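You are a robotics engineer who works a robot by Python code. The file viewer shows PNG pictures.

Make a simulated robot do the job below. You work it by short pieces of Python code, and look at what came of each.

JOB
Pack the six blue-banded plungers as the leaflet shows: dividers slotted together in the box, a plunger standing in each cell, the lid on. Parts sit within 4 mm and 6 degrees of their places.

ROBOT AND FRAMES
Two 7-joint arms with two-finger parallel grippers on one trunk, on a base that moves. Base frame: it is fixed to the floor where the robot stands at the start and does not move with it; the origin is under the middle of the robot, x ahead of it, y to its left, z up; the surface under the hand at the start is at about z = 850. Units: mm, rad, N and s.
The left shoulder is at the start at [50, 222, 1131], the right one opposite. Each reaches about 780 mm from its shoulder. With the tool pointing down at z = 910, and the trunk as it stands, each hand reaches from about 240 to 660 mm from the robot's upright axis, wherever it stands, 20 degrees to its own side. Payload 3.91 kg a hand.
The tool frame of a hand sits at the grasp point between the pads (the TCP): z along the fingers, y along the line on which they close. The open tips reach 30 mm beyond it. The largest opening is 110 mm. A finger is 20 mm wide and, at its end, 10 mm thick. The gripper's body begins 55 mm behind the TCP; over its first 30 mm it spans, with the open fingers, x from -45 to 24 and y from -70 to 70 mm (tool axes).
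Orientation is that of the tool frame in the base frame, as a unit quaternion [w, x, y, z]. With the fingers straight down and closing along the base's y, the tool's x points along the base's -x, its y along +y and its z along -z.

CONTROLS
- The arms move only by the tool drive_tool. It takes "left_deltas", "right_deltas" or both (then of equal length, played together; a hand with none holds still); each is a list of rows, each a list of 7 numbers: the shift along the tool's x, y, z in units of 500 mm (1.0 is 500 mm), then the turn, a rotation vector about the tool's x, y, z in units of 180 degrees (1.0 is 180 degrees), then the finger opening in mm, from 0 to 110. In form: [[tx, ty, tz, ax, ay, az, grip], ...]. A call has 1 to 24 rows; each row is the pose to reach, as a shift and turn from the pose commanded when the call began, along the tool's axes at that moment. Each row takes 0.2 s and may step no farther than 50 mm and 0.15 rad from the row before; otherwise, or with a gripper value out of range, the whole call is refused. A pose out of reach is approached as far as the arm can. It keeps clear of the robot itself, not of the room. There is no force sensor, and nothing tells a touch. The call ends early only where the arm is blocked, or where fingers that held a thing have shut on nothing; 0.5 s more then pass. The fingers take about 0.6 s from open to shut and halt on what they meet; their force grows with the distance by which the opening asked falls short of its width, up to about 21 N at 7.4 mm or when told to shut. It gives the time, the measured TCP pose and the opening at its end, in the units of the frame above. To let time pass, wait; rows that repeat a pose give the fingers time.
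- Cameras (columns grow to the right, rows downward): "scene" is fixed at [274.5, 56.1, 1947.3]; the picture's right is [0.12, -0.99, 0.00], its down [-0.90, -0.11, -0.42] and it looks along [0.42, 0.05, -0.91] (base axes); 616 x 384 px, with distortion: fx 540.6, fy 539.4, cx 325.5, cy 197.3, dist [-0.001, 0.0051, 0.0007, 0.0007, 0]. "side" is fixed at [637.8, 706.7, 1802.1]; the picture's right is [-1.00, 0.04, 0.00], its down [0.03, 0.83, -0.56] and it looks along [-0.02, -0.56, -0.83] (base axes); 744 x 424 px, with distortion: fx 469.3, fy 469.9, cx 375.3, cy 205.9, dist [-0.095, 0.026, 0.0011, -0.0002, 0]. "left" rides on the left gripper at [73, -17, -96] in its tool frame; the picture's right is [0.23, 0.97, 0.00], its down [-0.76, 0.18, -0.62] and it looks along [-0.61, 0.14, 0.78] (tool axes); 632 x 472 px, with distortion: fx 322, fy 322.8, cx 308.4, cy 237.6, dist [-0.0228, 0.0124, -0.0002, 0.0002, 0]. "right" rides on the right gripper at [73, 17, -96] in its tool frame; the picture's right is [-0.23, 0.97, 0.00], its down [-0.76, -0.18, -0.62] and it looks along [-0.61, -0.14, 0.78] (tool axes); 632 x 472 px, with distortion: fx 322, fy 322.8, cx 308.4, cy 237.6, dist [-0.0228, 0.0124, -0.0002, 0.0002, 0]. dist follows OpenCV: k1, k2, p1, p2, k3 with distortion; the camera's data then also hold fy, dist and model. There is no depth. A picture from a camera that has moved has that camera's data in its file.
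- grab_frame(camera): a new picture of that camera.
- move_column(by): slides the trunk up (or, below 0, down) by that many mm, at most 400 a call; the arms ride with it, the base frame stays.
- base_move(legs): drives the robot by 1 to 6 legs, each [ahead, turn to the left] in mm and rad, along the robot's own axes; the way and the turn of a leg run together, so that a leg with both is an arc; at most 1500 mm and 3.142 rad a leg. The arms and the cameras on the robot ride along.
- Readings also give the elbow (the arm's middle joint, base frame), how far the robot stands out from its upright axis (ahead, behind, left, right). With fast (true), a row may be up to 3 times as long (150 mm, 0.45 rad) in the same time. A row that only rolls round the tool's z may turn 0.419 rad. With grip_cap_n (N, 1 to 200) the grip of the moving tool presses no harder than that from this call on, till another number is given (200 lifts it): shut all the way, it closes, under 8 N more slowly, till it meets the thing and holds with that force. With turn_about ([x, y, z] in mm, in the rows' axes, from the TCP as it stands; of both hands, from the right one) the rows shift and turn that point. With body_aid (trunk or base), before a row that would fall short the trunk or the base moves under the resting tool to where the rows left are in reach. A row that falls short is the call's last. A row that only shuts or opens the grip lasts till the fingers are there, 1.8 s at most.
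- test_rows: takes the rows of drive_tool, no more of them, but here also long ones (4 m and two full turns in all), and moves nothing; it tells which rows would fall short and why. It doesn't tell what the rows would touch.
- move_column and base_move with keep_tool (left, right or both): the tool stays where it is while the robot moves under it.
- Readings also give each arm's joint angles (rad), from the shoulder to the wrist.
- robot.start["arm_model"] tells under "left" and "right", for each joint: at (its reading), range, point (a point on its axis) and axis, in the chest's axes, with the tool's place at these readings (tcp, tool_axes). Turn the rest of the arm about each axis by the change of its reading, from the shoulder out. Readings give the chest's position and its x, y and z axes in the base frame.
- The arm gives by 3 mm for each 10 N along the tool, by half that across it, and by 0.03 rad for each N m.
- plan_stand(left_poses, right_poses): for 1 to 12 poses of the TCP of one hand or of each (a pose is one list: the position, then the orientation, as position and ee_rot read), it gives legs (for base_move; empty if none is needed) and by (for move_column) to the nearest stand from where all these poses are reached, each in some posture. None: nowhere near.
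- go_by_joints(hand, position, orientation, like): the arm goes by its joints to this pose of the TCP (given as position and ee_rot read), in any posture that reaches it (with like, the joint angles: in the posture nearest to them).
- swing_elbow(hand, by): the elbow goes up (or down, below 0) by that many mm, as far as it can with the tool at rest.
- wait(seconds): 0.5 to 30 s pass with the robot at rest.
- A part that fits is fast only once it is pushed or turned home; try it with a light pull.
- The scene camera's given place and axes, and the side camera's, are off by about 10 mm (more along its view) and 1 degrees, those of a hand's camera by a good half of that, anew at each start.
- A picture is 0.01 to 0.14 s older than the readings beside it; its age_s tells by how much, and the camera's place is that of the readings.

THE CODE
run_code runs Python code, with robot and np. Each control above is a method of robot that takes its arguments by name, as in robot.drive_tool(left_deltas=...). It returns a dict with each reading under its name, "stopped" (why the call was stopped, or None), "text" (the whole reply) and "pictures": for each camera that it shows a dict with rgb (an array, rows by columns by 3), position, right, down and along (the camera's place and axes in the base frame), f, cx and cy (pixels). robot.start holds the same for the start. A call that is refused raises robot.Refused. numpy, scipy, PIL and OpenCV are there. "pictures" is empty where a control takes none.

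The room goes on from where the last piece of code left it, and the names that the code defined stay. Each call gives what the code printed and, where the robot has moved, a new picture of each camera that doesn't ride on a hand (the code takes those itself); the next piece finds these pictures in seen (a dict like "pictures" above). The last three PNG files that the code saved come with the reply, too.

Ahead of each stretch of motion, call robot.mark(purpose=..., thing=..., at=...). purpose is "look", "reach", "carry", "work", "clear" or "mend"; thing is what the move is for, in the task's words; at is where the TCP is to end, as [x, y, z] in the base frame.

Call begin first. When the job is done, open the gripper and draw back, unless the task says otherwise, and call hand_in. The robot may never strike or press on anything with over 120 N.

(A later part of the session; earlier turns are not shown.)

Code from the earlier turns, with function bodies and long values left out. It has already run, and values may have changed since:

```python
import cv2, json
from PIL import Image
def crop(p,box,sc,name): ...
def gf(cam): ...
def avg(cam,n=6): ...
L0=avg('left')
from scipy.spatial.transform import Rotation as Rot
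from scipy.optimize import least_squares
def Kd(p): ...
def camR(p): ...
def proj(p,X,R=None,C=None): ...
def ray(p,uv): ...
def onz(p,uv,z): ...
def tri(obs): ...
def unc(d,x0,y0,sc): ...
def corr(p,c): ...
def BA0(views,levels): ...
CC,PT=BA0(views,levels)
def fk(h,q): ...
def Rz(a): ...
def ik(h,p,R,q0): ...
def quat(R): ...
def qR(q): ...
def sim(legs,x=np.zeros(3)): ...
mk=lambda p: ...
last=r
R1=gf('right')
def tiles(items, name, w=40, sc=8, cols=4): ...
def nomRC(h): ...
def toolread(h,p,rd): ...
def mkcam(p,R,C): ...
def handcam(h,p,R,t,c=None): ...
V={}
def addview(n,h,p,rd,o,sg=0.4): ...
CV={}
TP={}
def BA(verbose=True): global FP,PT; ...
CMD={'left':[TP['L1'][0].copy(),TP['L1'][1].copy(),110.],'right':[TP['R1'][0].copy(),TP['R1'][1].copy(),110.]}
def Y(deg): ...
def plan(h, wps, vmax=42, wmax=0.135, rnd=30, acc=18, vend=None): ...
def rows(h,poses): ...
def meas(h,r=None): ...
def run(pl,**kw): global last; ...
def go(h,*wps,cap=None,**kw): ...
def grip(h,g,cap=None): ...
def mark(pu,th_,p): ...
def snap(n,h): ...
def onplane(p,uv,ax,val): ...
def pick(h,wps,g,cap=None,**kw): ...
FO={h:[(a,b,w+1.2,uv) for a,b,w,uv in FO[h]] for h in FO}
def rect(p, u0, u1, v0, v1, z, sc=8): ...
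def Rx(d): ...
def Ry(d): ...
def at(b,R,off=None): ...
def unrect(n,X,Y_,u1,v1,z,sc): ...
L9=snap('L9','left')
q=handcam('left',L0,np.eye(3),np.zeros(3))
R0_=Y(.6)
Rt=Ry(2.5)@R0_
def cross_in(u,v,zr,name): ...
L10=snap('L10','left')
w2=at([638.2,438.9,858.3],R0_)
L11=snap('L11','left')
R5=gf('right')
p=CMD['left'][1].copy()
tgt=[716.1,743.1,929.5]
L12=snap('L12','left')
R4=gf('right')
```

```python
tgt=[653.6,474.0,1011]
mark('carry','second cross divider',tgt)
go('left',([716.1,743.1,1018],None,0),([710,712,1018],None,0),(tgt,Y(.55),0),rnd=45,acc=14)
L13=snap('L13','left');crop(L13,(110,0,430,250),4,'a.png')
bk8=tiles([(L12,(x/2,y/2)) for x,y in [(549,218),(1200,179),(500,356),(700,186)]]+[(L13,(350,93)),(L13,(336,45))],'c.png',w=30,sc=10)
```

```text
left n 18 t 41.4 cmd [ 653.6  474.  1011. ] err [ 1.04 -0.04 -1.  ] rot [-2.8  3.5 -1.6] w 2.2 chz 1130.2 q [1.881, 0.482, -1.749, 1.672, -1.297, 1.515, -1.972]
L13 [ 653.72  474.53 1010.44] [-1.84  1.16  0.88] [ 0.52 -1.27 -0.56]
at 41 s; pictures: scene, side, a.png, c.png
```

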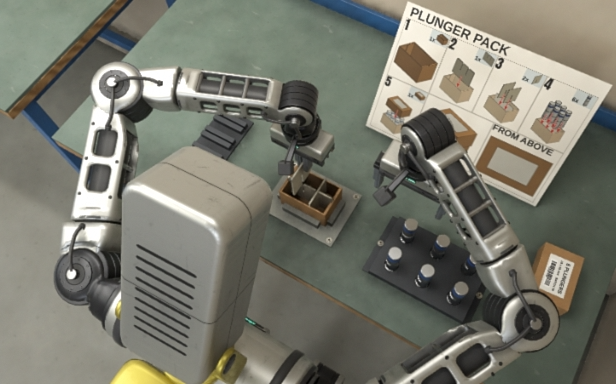

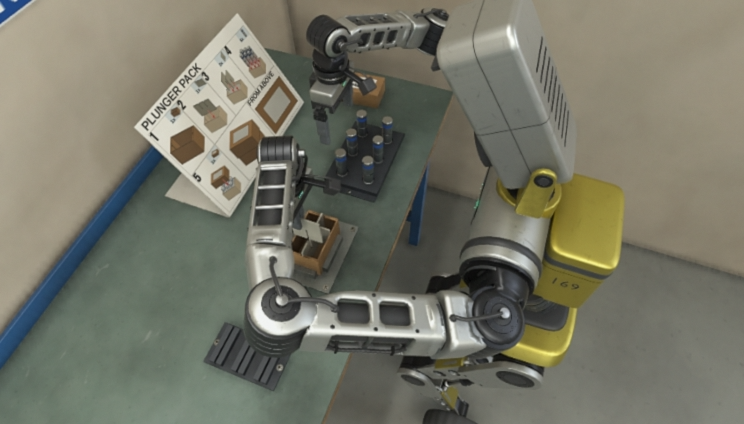

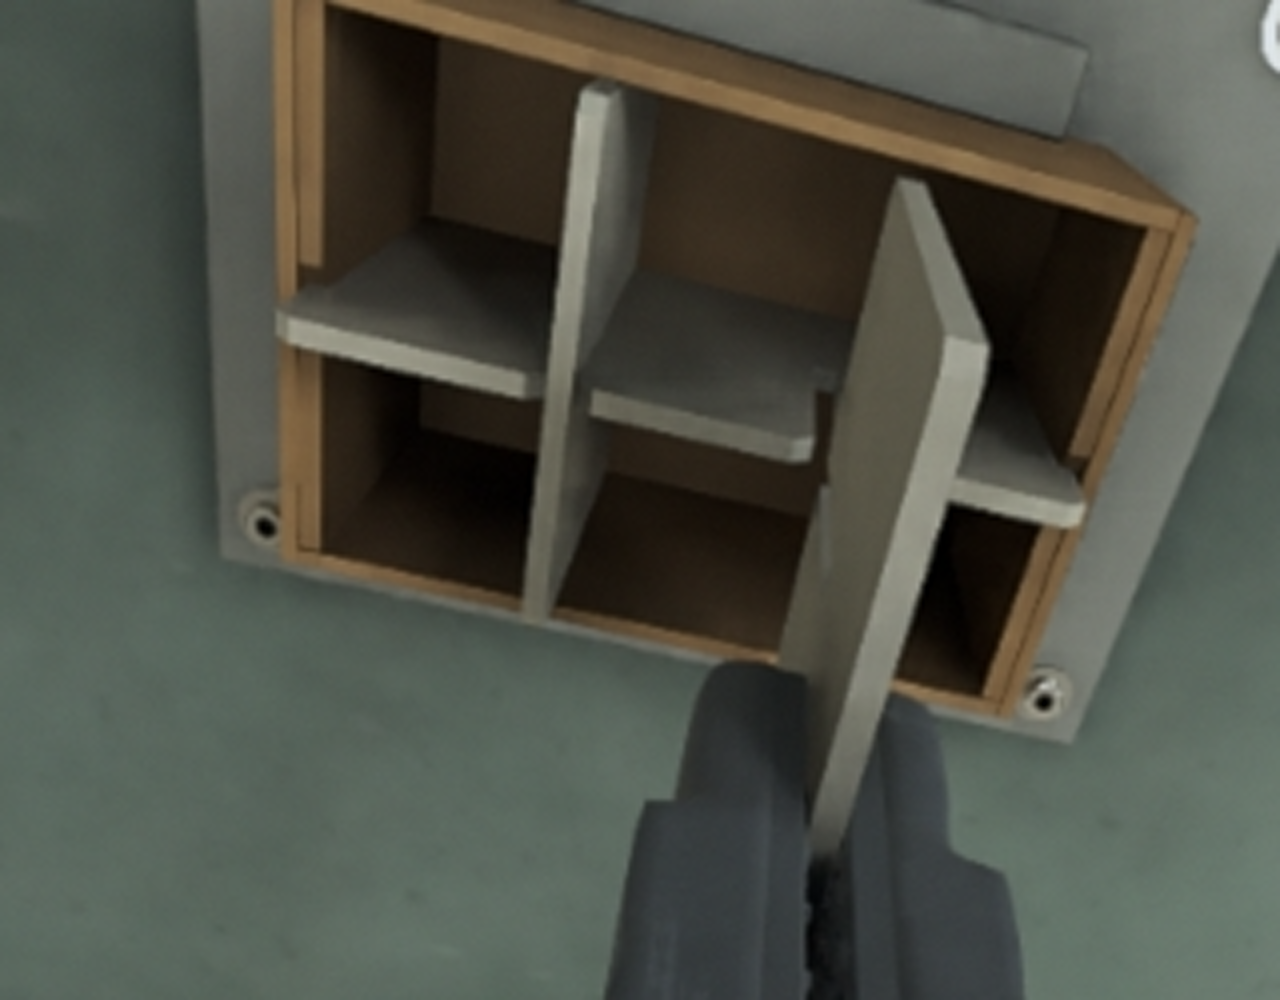

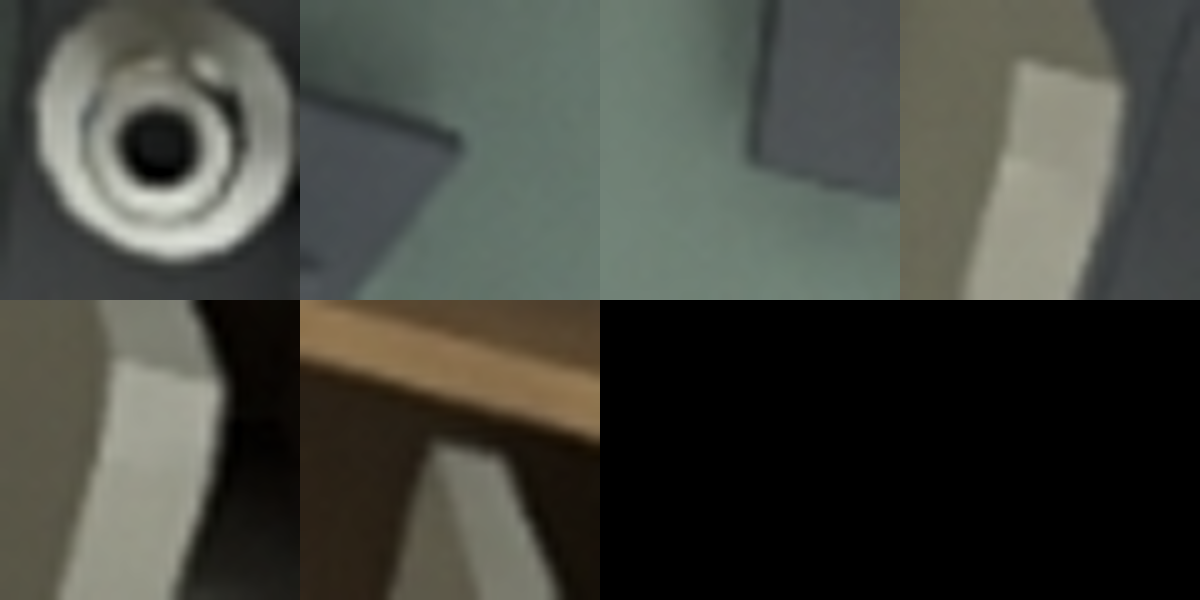

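```python
V['L12']['o']=dict(rsF=bk8(158,148),rNR=bk8(464,151),rFL=bk8(752,161))
V['L13']['o']=unc(dict(sFR=(266,526),sFL=(1043,700),cFR=(222,557),cFL=(1074,743)),110,0,4)
def resect(n,pts=None):
    v=V[n];ps=np.array([.7,.7,.7,.001,.001,.001]);pts=PT if pts is None else pts;ks=[k for k in v['o'] if k in pts]
    cam=lambda x:handcam(v['h'],v['p'],Rot.from_rotvec(x[3:]*ps[3:]).as_matrix()@v['R'],v['t']+x[:3]*ps[:3])
    so=least_squares(lambda x:np.r_[x,((proj(cam(x),[pts[k] for k in ks])-np.array([v['o'][k] for k in ks]))/.4).ravel()],np.zeros(6))
    x=so.x;CV[n]=cam(x);TP[n]=(Rot.from_rotvec(x[3:]*ps[3:]).as_matrix()@v['R'],v['t']+x[:3]*ps[:3]);print(n,TP[n][1],x,'res',so.fun[6:]*.4)
resect('L13')
R,t=TP['L13']
for xy,z in [((169,370),5.9),((467,448),73.2)]:
    x=onz(q,bk8(*xy),z);print(x,R@x+t,R@(x-[33.3,0,0])+t)
for k,uv in unc(dict(inN=(915,167),iNL=(1198,219),iFR=(280,563),iFL=(1012,717),s2a=(792,447),s1a=(526,384),s1b=(602,404)),110,0,4).items(): print(k,onz(CV['L13'],uv,PT['bFR'][2] if k[0]=='i' else 930))
```

```text
L13 [ 653.41  475.56 1010.03] [-0.43  1.46 -0.58  0.11  0.13  0.41] res [ 0.5   0.28  0.97 -0.19 -0.36  0.03 -0.87 -0.23]
[49.18  0.06  5.9 ] [ 604.22  475.2  1004.29] [ 637.52  475.47 1004.19]
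[49.43  0.02 73.2 ] [603.76 475.02 936.99] [637.05 475.29 936.89]
inN [604.64 477.01 918.06]
iNL [601.51 513.04 918.06]
iFR [675.35 400.61 918.06]
iFL [673.31 514.07 918.06]
s2a [637.31 469.57 930.  ]
s1a [637.77 435.04 930.  ]
s1b [637.89 444.76 930.  ]
at 41 s; pictures: none, as the robot has not moved
```

```python
bot=np.array([16.1,0,73.2])
cross_in(638.45,473.3,918.7,'second cross divider')
L14=snap('L14','left')
def shift(a,b,box):
    x0,y0,x1,y1=box;g=lambda p:cv2.cvtColor(p['rgb'],cv2.COLOR_RGB2GRAY).astype(np.float32)
    m=cv2.matchTemplate(g(b)[y0-10:y1+10,x0-10:x1+10],g(a)[y0:y1,x0:x1],cv2.TM_CCOEFF_NORMED);_,sc,_,l=cv2.minMaxLoc(m);return np.array(l)-10,sc
sh=shift(L13,L14,(340,75,362,110));ez=V['L14']['t'][2]-CMD['left'][1][2];print(sh,ez)
if abs(sh[0]).max()<=1 and ez<1.2:
    w2=at([638.3,473.6,858.6],R0_)
    mark('work','second cross divider',w2)
    go('left',(w2,R0_,0,11),acc=5)
L15=snap('L15','left');crop(L15,(40,0,460,330),3,'a.png')
```

```text
left n 10 t 43.8 cmd [654.55 473.47 985.9 ] err [ 1.34  0.36 -0.1 ] rot [-2.4  1.5 -2.5] w 2.2 chz 1130.2 q [1.838, 0.48, -1.77, 1.681, -1.342, 1.471, -1.965]
L14 [655.61 474.28 985.57] [-0.54  0.91 -0.47] [-0.47 -2.47 -0.66]
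(array([0, 0]), 0.9913959503173828) -0.3331168999008014
left n 7 t 45.4 cmd [654.4  473.77 931.8 ] err [ 0.69  0.92 -0.2 ] rot [-3.5 -2.8 -2.5] w 2.2 chz 1130.4 q [1.763, 0.475, -1.845, 1.696, -1.422, 1.367, -1.946]
L15 [654.92 474.95 931.61] [-0.33  0.52  0.02] [4.65 0.87 1.12]
at 45 s; pictures: scene, side, a.png
```

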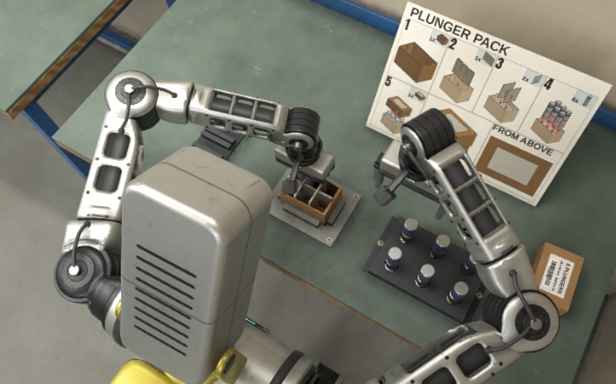

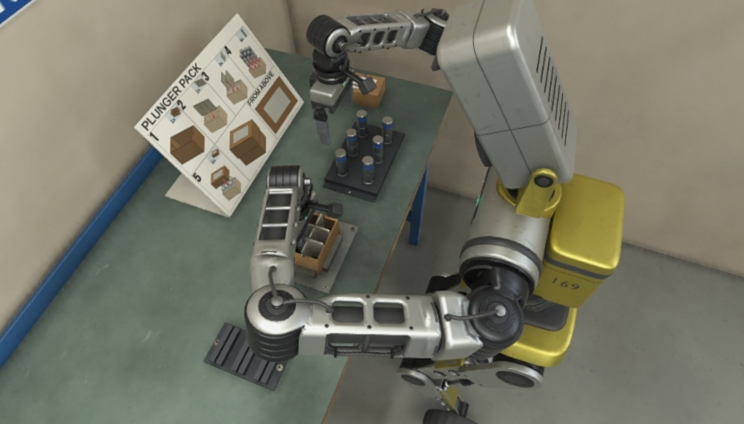

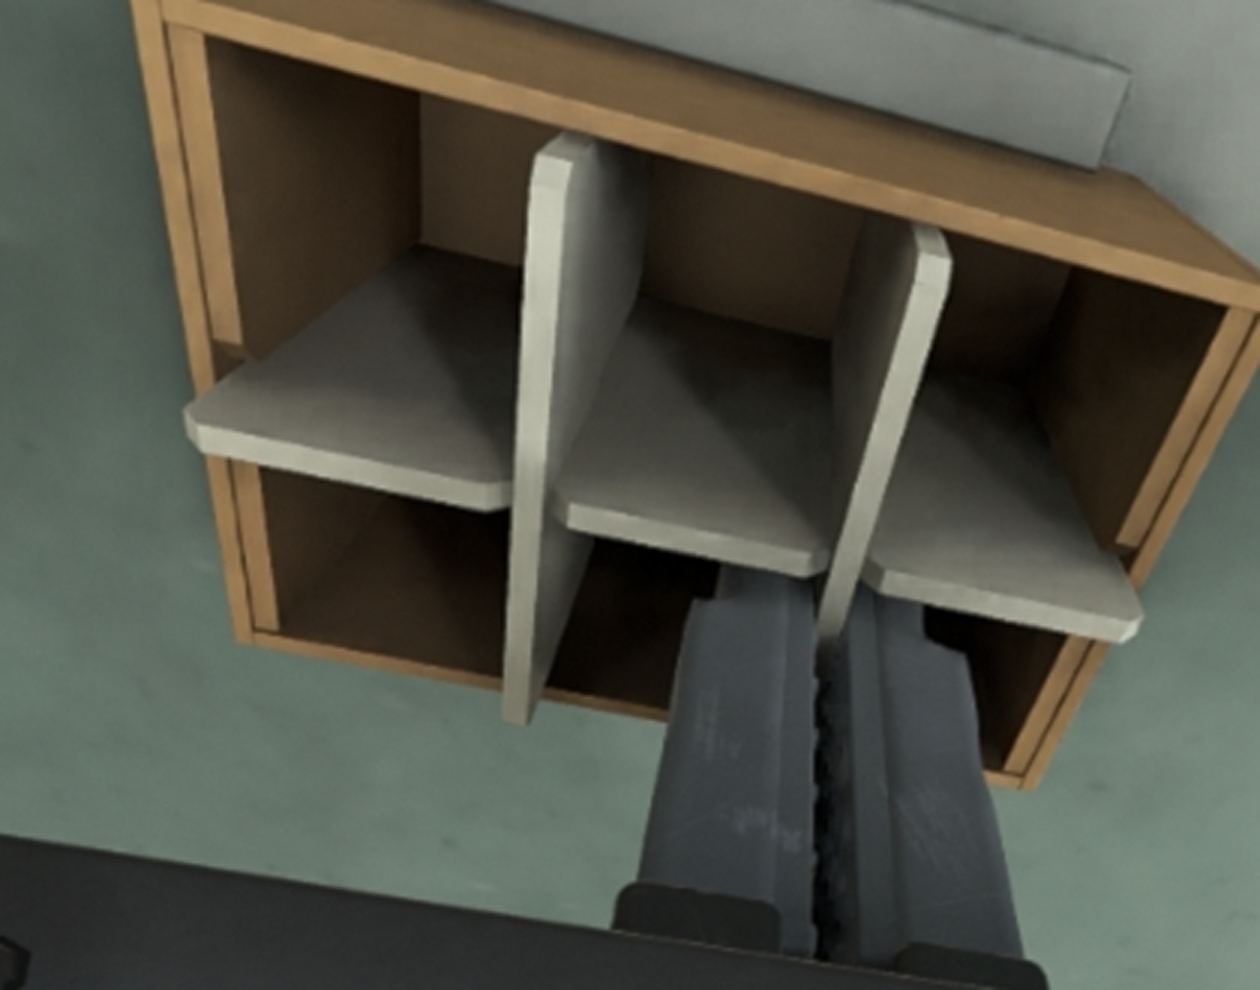

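```python
B=np.array([PT[k] for k in ['bNL','bNR','bFR','bFL']])
for pk,yw in [([590,690,1060],-25),([560,680,1060],-25),([570,680,1080],-20),([560,670,1040],-30)]:
    c=handcam('left',L0,Y(yw),np.array(pk,float));qq,e=ik('left',np.array(pk)-[210,389,1131],Y(yw),np.array(last['left_joint angles']))
    print(pk,yw,proj(c,B).round().tolist(),proj(c,B+[0,0,60]).round().tolist(),qq,e)
crop(R1,(5,190,105,270),12,'a.png')
```

```text
[590, 690, 1060] -25 [[99.0, 168.0], [-17.0, 193.0], [44.0, 255.0], [146.0, 237.0]] [[52.0, 210.0], [-86.0, 237.0], [-2.0, 302.0], [116.0, 284.0]] [ 2.02  1.18 -1.69  1.96 -1.3   1.78 -2.78] 0.006776819121681828
[560, 680, 1060] -25 [[130.0, 197.0], [20.0, 219.0], [73.0, 274.0], [171.0, 258.0]] [[93.0, 242.0], [-36.0, 265.0], [34.0, 322.0], [147.0, 307.0]] [ 2.03  1.23 -1.66  2.08 -1.27  1.79 -2.69] 0.007036190677619423
[570, 680, 1080] -20 [[123.0, 161.0], [5.0, 176.0], [55.0, 238.0], [158.0, 228.0]] [[84.0, 198.0], [-56.0, 214.0], [13.0, 281.0], [132.0, 271.0]] [ 2.06  1.18 -1.65  2.02 -1.24  1.83 -2.62] 0.006239870353325026
[560, 670, 1040] -30 [[144.0, 221.0], [38.0, 250.0], [94.0, 301.0], [190.0, 279.0]] [[108.0, 273.0], [-16.0, 303.0], [58.0, 354.0], [168.0, 333.0]] [ 2.    1.22 -1.69  2.12 -1.3   1.73 -2.75] 0.007473730232915038
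at 45 s; pictures: a.png
```

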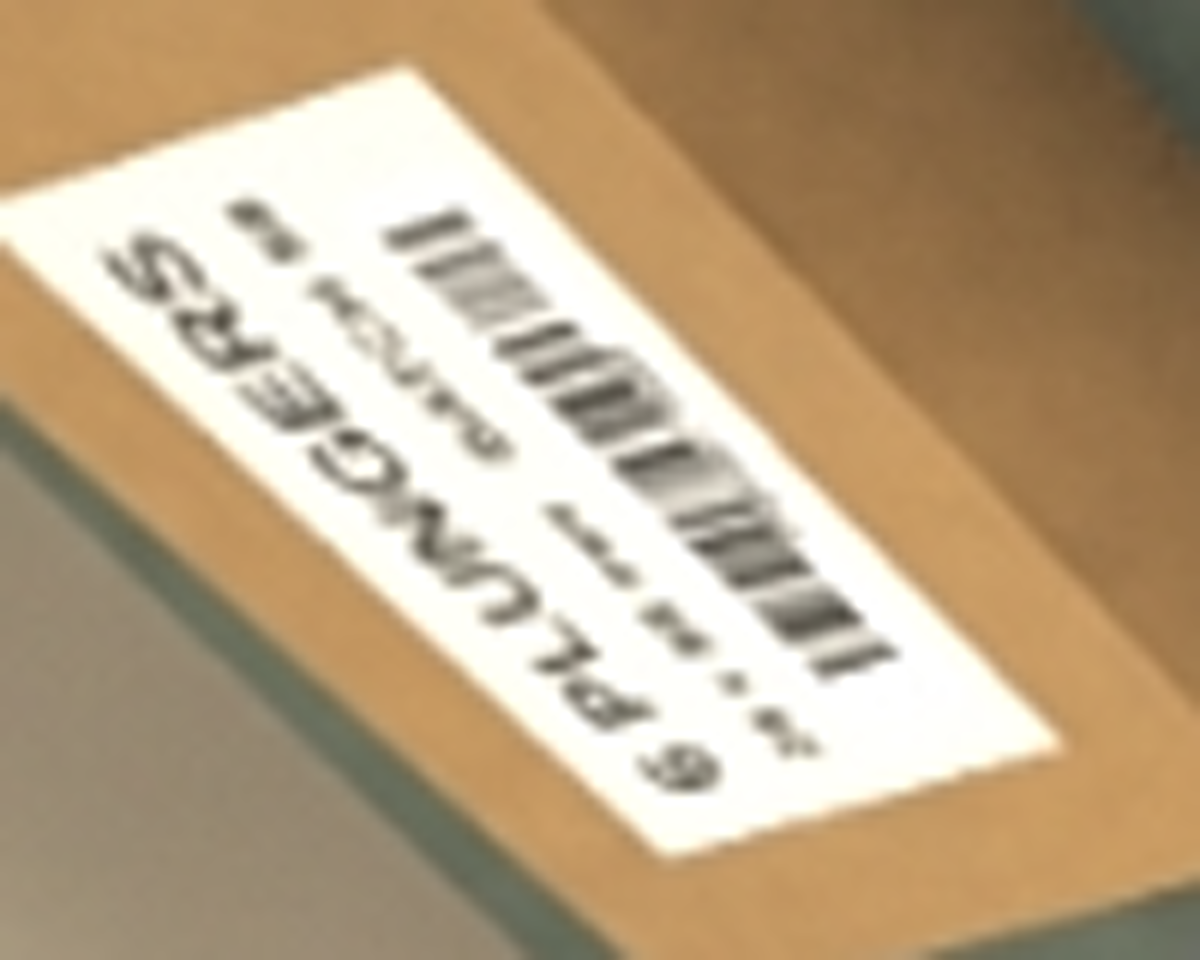

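```python
p=CMD['left'][1].copy()
mark('clear','second cross divider',p);grip('left',16.)
CMD['right'][0],CMD['right'][1]=TP['R1'][0].copy(),TP['R1'][1].copy()
RP=Y(-44.4)
tgt=[*PT['pFL'][:2],988]
mark('reach','first plunger',tgt)
pr=plan('right',[(tgt,RP,44)],vmax=25,wmax=.09,acc=10)
run({'left':plan('left',[([p[0],p[1],1010],None,16),([555,700,1075],Y(-32),30)],rnd=35,acc=14),'right':pr})
R6=snap('R6','right');crop(R6,(0,0,632,472),2,'a.png')
L16=snap('L16','left');crop(L16,(0,110,300,330),4,'b.png')
```

```text
left n 1 t 46.0 cmd [654.4  473.77 931.8 ] err [ 0.77  0.74 -1.5 ] rot [-2.  -0.4 -2.5] w 16.0 chz 1130.3 q [1.759, 0.473, -1.848, 1.696, -1.424, 1.363, -1.944]
left n 11 t 48.8 cmd [ 555.  700. 1075.] err [ 0.7  -0.25  0.1 ] rot [-0.3 -4.  -1.5] w 29.4 chz 1130.9 q [2.04, 1.276, -1.621, 2.065, -1.255, 1.85, -2.868]
right n 11 t 48.8 cmd [665.41 237.55 988.  ] err [ 0.47 -0.02 -0.9 ] rot [-3.2  4.7 -1.2] w 42.8 chz 1130.9 q [1.693, 0.661, -1.585, 1.707, -1.464, 1.621, -1.321]
R6 [665.42 237.23 986.61] [-0.91 -0.62 -0.98] [-1.04 -2.13  1.42]
L16 [ 555.62  700.02 1075.15] [-0.17  0.53  0.1 ] [ 1.3   0.48 -0.35]
at 49 s; pictures: scene, side, a.png, b.png
```

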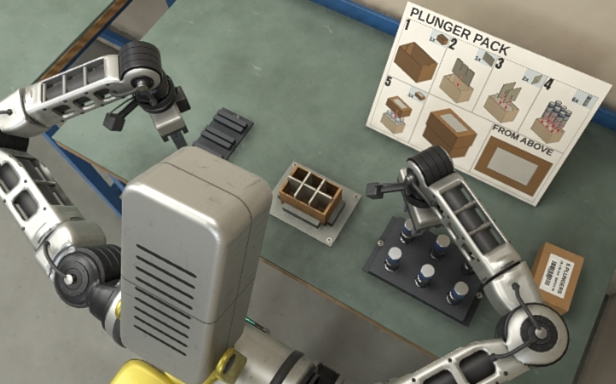

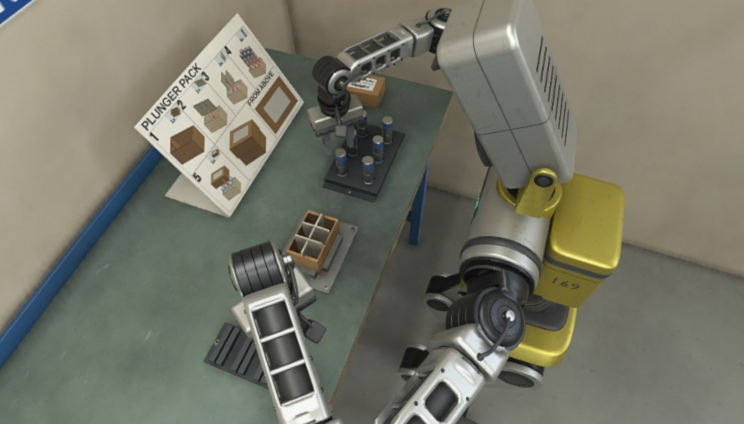

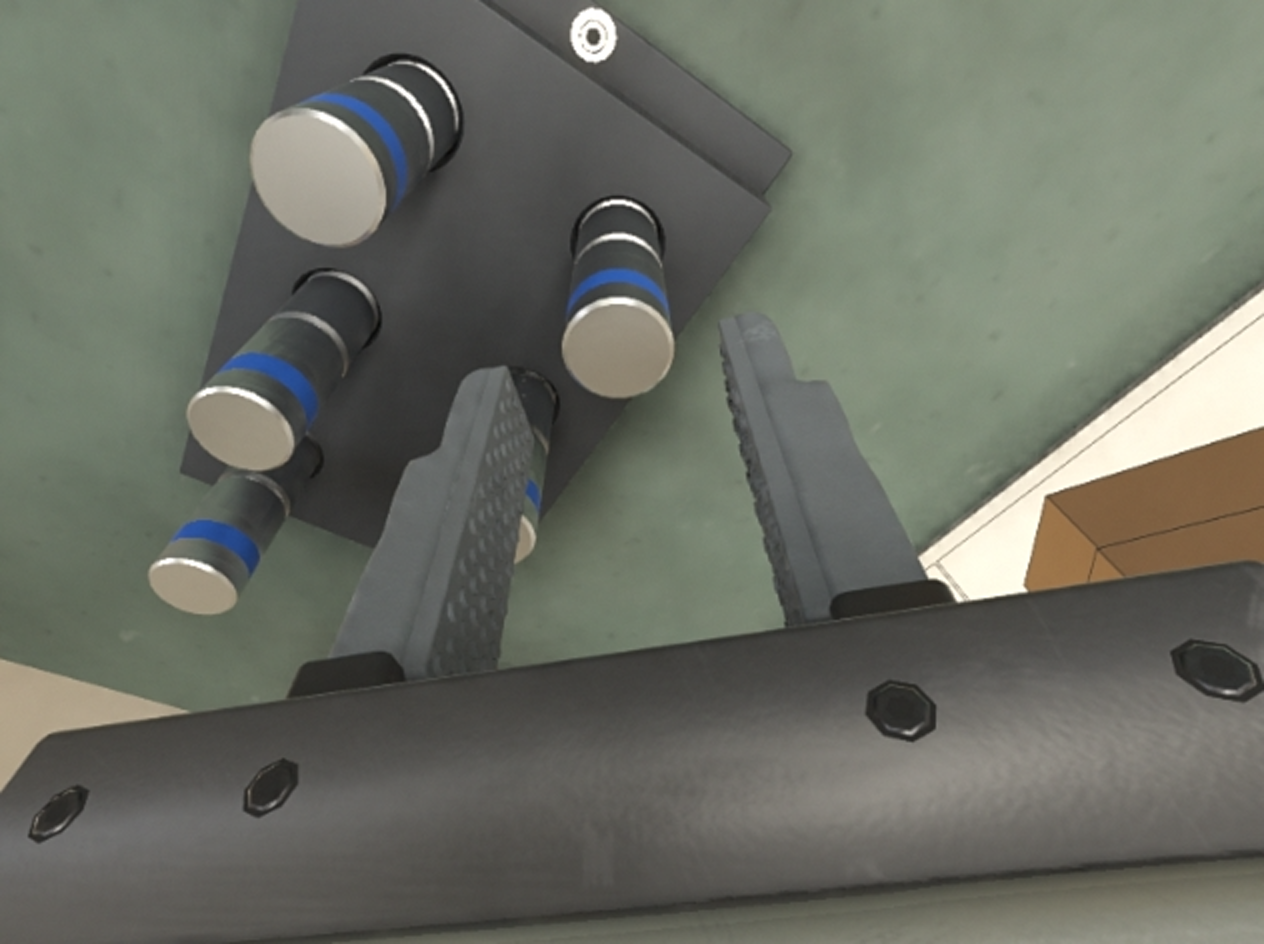

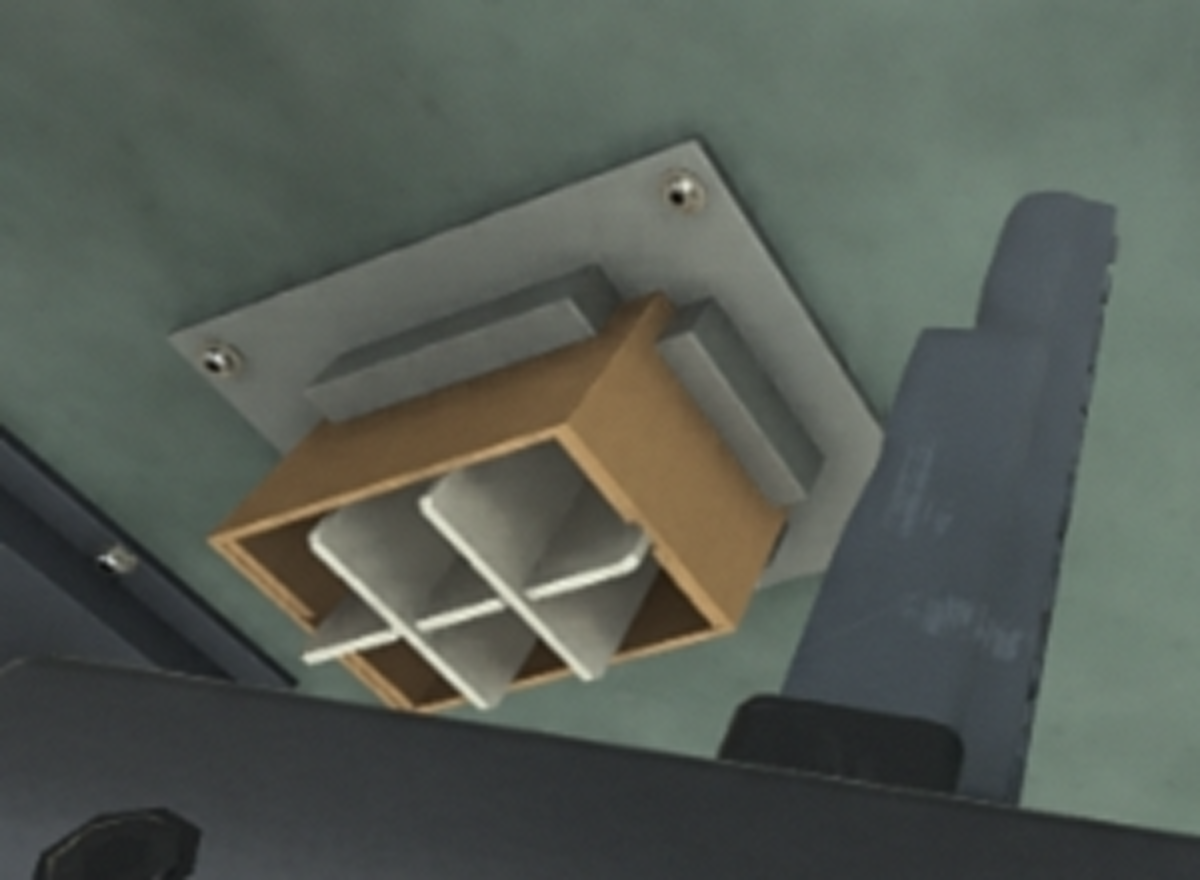

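```python
V['L16']['o']=unc(dict(sNL=(678,198),sNR=(210,365),cNR=(166,337),cNL=(693,143),tL=(103,567)),0,110,4)
def topc(c,X,sc=6,w=19):
    im=rect(c,X[0]-w,X[0]+w,X[1]-w,X[1]+w,X[2],sc);g=cv2.GaussianBlur(im[...,0].astype(np.float32),(0,0),1.5)
    from scipy.ndimage import map_coordinates as mc
    an=np.linspace(0,2*np.pi,72,endpoint=False);rr=np.arange(8,17,.1);pts=[]
    for a in an:
        pr_=mc(g,[(w+rr*np.sin(a))*sc-.5,(w+rr*np.cos(a))*sc-.5],order=1);i=np.argmin(np.gradient(pr_));pts.append([-rr[i]*np.sin(a),-rr[i]*np.cos(a)])
    pts=np.array(pts);so=least_squares(lambda x:np.linalg.norm(pts-x[:2],axis=1)-x[2],[0,0,13],loss='cauchy',f_scale=.3)
    x=so.x;cv2.circle(im,(int((w-x[1])*sc),int((w-x[0])*sc)),int(x[2]*sc),(255,0,0),1)
    return np.array([X[0]+x[0],X[1]+x[1],X[2]]),x[2],im
ims=[]
V['R6']['o']=unc(dict(tL=(593,36)),0,0,2)
for n,ks in [('R6',['pFL','pNL','pNM','pNR']),('R1',['pFL','pFM','pFR','pNM','pNR']),('R0',['pNL','pNM','pNR'])]:
    for k in ks:
        X,r_,im=topc(CV[n],PT[k]);ims.append(im);print(n,k,X-PT[k],round(r_,2));V[n]['o'][k]=tuple(proj(CV[n],X))
FO['right']+=[(1,-1,42.8+1.6,unc(dict(a=(505,365)),0,0,2)['a']),(1,1,42.8+1.6,unc(dict(a=(720,320)),0,0,2)['a'])]
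Image.fromarray(np.vstack([np.hstack(ims[i:i+4]) for i in (0,4,8)])).save('a.png')
BA(False)
for k in PT:
    if k[0] in 'pbl':print(k,PT[k])
for k,uv in unc(dict(NL=(567,422),NR=(207,540),FL=(736,630),x1=(407,629),x2=(514,597)),0,110,4).items(): print(k,onz(CV['L16'],uv,PT['bFR'][2]+(11.7 if k[0]=='x' else 0)))
```

```text
R6 pFL [-0.36 -0.96  0.  ] 12.94
R6 pNL [-0.27 -1.13  0.  ] 12.84
R6 pNM [ 0.3  -1.47  0.  ] 13.01
R6 pNR [ 0.05 -1.95  0.  ] 13.12
R1 pFL [ 0.01 -0.12  0.  ] 12.96
R1 pFM [ 0.17 -0.41  0.  ] 12.93
R1 pFR [ 0.41 -0.06  0.  ] 12.94
R1 pNM [ 0.57 -0.21  0.  ] 12.9
R1 pNR [ 0.35 -0.25  0.  ] 12.91
R0 pNL [0.12 0.71 0.  ] 13.07
R0 pNM [0.66 0.37 0.  ] 13.0
R0 pNR [ 0.23 -0.15  0.  ] 13.05
rms 0.5205797902794558 finger [ 9.68  0.24 29.92]
scene [ 1.75 -9.47  8.58] [-0.32 -1.2  -0.22]
side [-3.24 -1.16 11.25] [ 0.38 -0.47  0.31]
left [ 0.27 -0.4   6.28] [-0.56 -0.47 -0.43]
right [-1.39 -0.36  8.  ] [-0.05  0.34  0.  ]
S0 {}
D0 {}
L0 [ 216.33  264.85 1219.37] [-0.04  0.57  0.21] [ 0.39 -0.26  0.76] {}
R0 [ 462.67   50.65 1091.99] [ 0.21 -0.25  0.4 ] [ 0.23 -0.36  0.01] {}
L1 [ 511.29  549.05 1219.29] [-0.07 -0.03  0.75] [-0.37 -0.43 -0.65] {'tL': array([-1.3, -0.6])}
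R1 [ 655.47  254.33 1091.07] [-0.09  0.23  0.43] [-0.25  0.06 -0.19] {}
L2 [668.57 729.27 985.42] [ 0.27 -0.98 -0.46] [-0.07 -0.06 -0.12] {}
L3 [667.18 728.91 929.18] [0.01 0.19 0.26] [-0.19 -0.02  0.53] {}
L4 [ 638.46  457.69 1007.36] [-0.66 -0.25 -0.06] [-0.06  0.08  0.14] {}
L5 [638.38 462.2  990.98] [-0. -0.  0.] [-0.  0. -0.] {}
L6 [638.15 458.96 975.8 ] [ 0.  0. -0.] [ 0. -0.  0.] {}
L7 [637.74 458.21 932.08] [ 0.08 -1.29 -0.36] [-0.13 -0.03 -0.09] {}
L8 [616.57 743.05 929.44] [-0.14 -0.57  0.04] [-0.05  0.03 -0.27] {}
L9 [ 653.45  441.   1010.32] [ 0.41  0.23 -0.94] [ 0.11  0.14 -0.29] {}
L10 [654.69 439.44 984.29] [ 0. -0. -0.] [-0.  0.  0.] {}
L11 [654.51 438.94 933.16] [-0. -0. -0.] [-0.  0.  0.] {}
L12 [716.64 744.44 930.31] [ 0.31  0.52 -0.02] [ 0.11 -0.1  -0.03] {}
L13 [ 653.54  475.19 1010.15] [-0.18  0.66 -0.29] [0.12 0.08 0.2 ] {}
L14 [655.61 474.28 985.57] [-0. -0. -0.] [-0.  0. -0.] {}
L15 [654.92 474.95 931.61] [ 0. -0.  0.] [-0. -0. -0.] {}
R6 [665.59 237.99 986.75] [0.17 0.76 0.14] [ 0.5  -0.14 -0.31] {}
L16 [ 555.16  699.87 1074.98] [-0.46 -0.14 -0.17] [0.06 0.27 0.29] {}
bFL [674.12 514.12 918.4 ]
bFR [674.97 401.16 918.31]
bNL [601.2  513.12 918.37]
bNR [602.61 400.39 918.35]
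lFL [788.49 -13.74 896.37]
lFR [793.99 -92.12 896.33]
lNL [668.99 -23.13 896.31]
lNR [ 676.78 -101.77  896.37]
pFL [665.15 237.35 941.26]
pFM [665.84 167.26 941.29]
pFR [666.42  97.36 941.25]
pNL [595.41 236.86 941.45]
pNM [596.05 166.86 941.4 ]
pNR [596.72  96.88 941.34]
NL [601.88 514.03 918.31]
NR [603.15 401.1  918.31]
FL [674.28 514.22 918.31]
x1 [638.15 442.11 930.01]
x2 [637.57 476.51 930.01]
at 49 s; pictures: a.png
```

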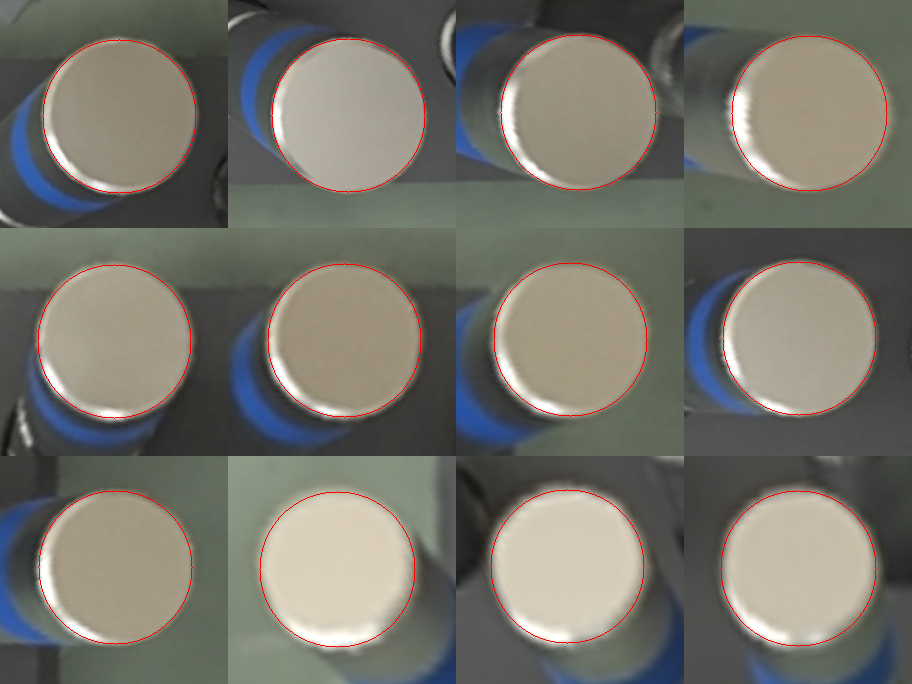

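```python
OFF=np.array([.2,.4,-1.0]);BC=np.array([638.3,457.2,0])
def cell(i,j): return BC+Rz(np.radians(.6))@np.array([i*17.65,j*34.9,0])
def pgrasp(k): return np.array([*PT[k][:2],958.7])-OFF
g=pgrasp('pFL')
mark('reach','first plunger',g)
pick('right',[(g,RP,40)],0,acc=10)
R7=snap('R7','right')
def inhand(p,z=17.4):
    c=handcam('right',p,np.diag([1.,-1,-1]),np.zeros(3));X,r_,im=topc(c,np.array([0,0,-z]));return X*[1,-1,-1],r_,im
print(inhand(R7)[:2])
assert 22<last['right_width']<28
c=cell(1,1)-OFF;c[2]=1046
mark('carry','first plunger',c)
go('right',([g[0],g[1],1052],None,0),([c[0],c[1]-60,1052],None,0),(c,None,0),rnd=45,acc=12,vmax=38)
R8=snap('R8','right');crop(R8,(0,0,632,472),2,'a.png');print(inhand(R8)[:2])
crop(gf('left'),(0,110,300,330),4,'b.png');crop(R7,(200,50,450,350),3,'c.png')
```

```text
right n 4 t 50.2 cmd [664.95 236.95 959.7 ] err [ 0.21 -0.8   1.8 ] rot [-3.6  2.7  0.4] w 25.6 chz 1130.9 q [1.646, 0.668, -1.607, 1.719, -1.51, 1.576, -1.319]
R7 [665.55 236.48 960.4 ] [ 0.77  0.65 -2.21] [ 2.13 -2.66  1.55]
(array([ 1.65,  0.41, 17.4 ]), np.float64(12.639382593276085))
right n 12 t 53.1 cmd [ 655.38  491.88 1046.  ] err [-1.6  -0.26  0.  ] rot [-0.4 -2.   0.4] w 25.6 chz 1130.5 q [1.801, -0.136, -1.529, 1.094, -1.374, 1.684, -1.122]
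R8 [ 653.81  490.95 1045.9 ] [ 0.05 -1.34 -0.21] [-1.43  1.22  0.22]
(array([ 1.5 ,  0.74, 17.4 ]), np.float64(12.609225965696668))
at 53 s; pictures: scene, side, a.png, b.png, c.png
```

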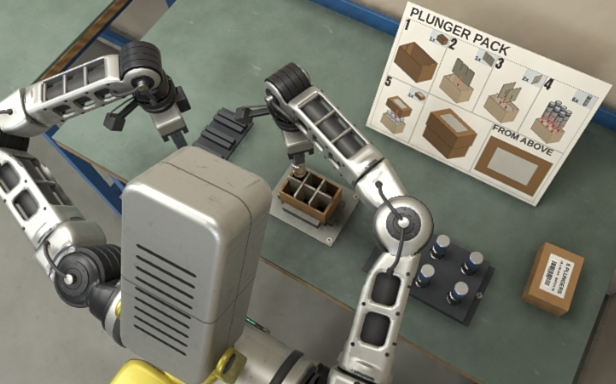

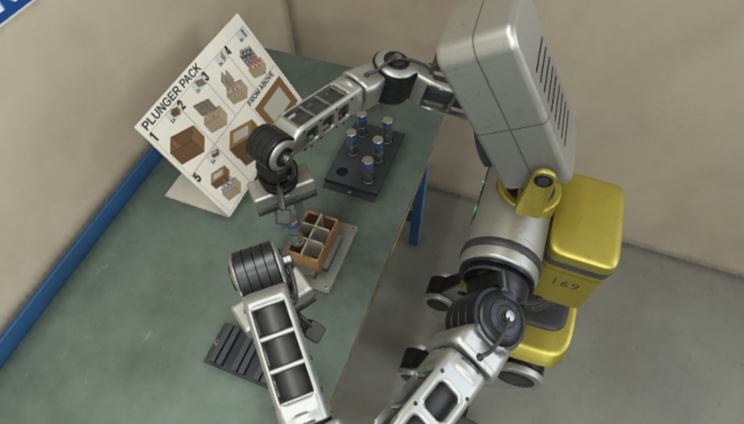

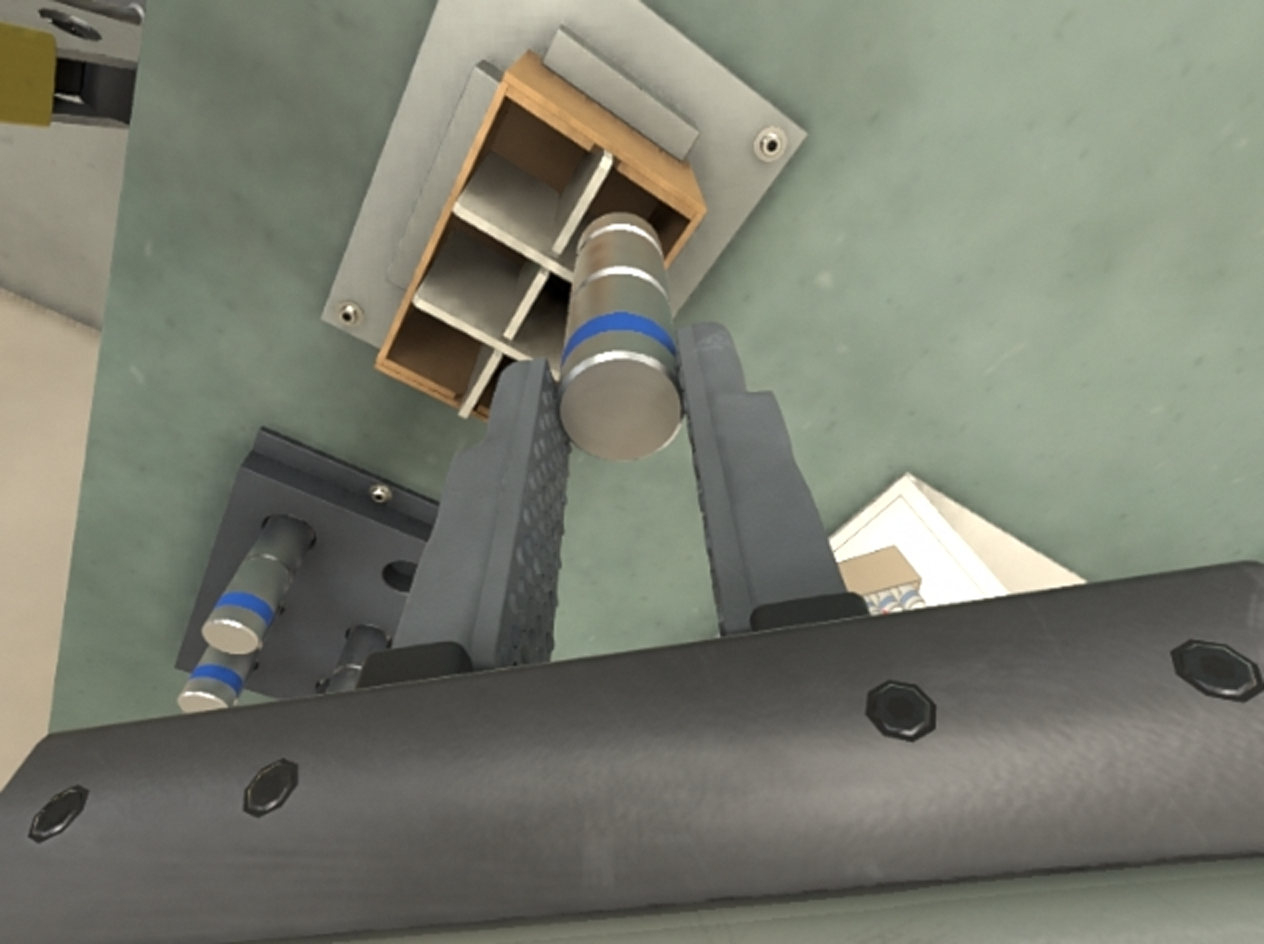

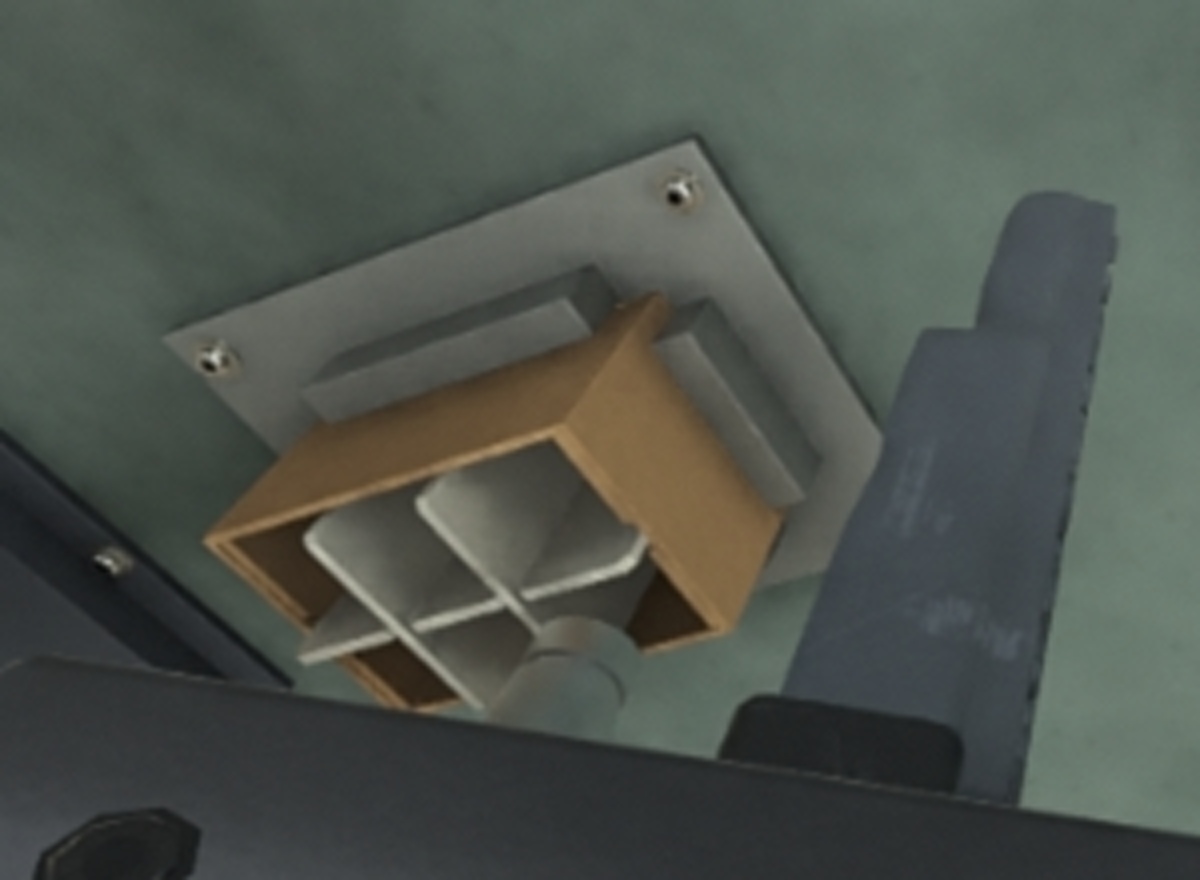

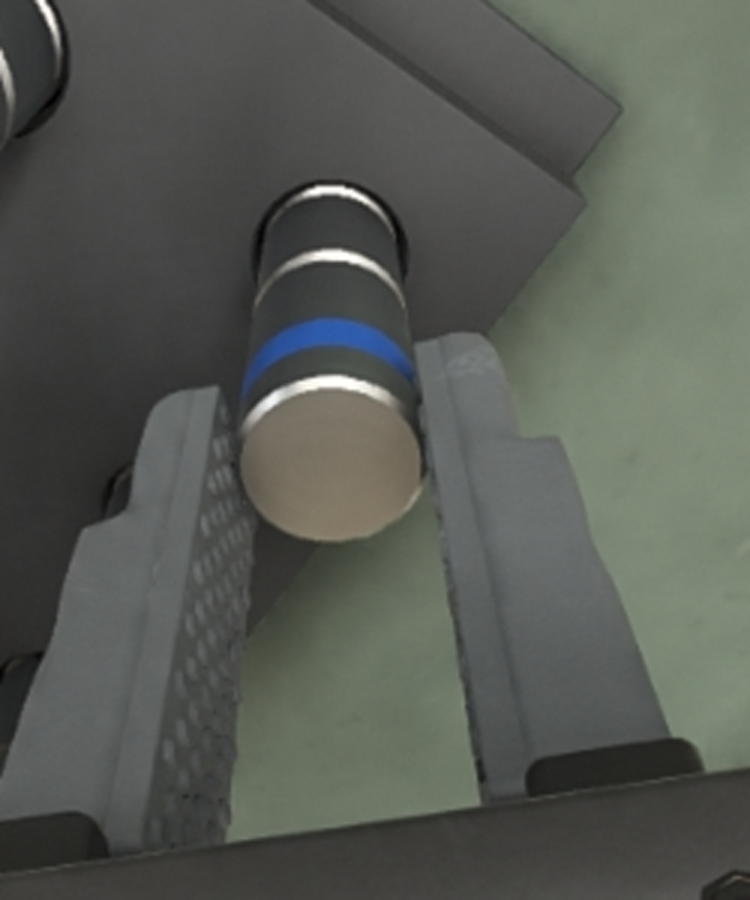

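```python
bkr=tiles([(R8,(x/2,y/2)) for x,y in [(771,145),(349,314),(807,134),(322,318),(504,77),(705,211),(377,366),(380,493),(233,636),(465,412),(605,160),(457,209)]],'a.png',w=30,sc=10)
def overlay(c,lines,box,sc,name):
    x0,y0,x1,y1=box;im=cv2.resize(np.ascontiguousarray(c['rgb'][y0:y1,x0:x1]),None,fx=sc,fy=sc,interpolation=cv2.INTER_CUBIC)
    for L in lines:
        uv=(proj(c,np.array(L))-[x0,y0]+.5)*sc-.5;cv2.polylines(im,[np.round(uv*16).astype(np.int32)],False,(255,0,0),1,cv2.LINE_AA,4)
    Image.fromarray(im).save(name)
an=np.linspace(0,2*np.pi,50);circ=lambda z,r=13:np.c_[r*np.cos(an),r*np.sin(an),an*0+z]
overlay(handcam('right',R8,np.eye(3),np.zeros(3)),[circ(20),circ(104)],(260,90,360,245),7,'b.png')
```

```text
at 53 s; pictures: a.png, b.png
```

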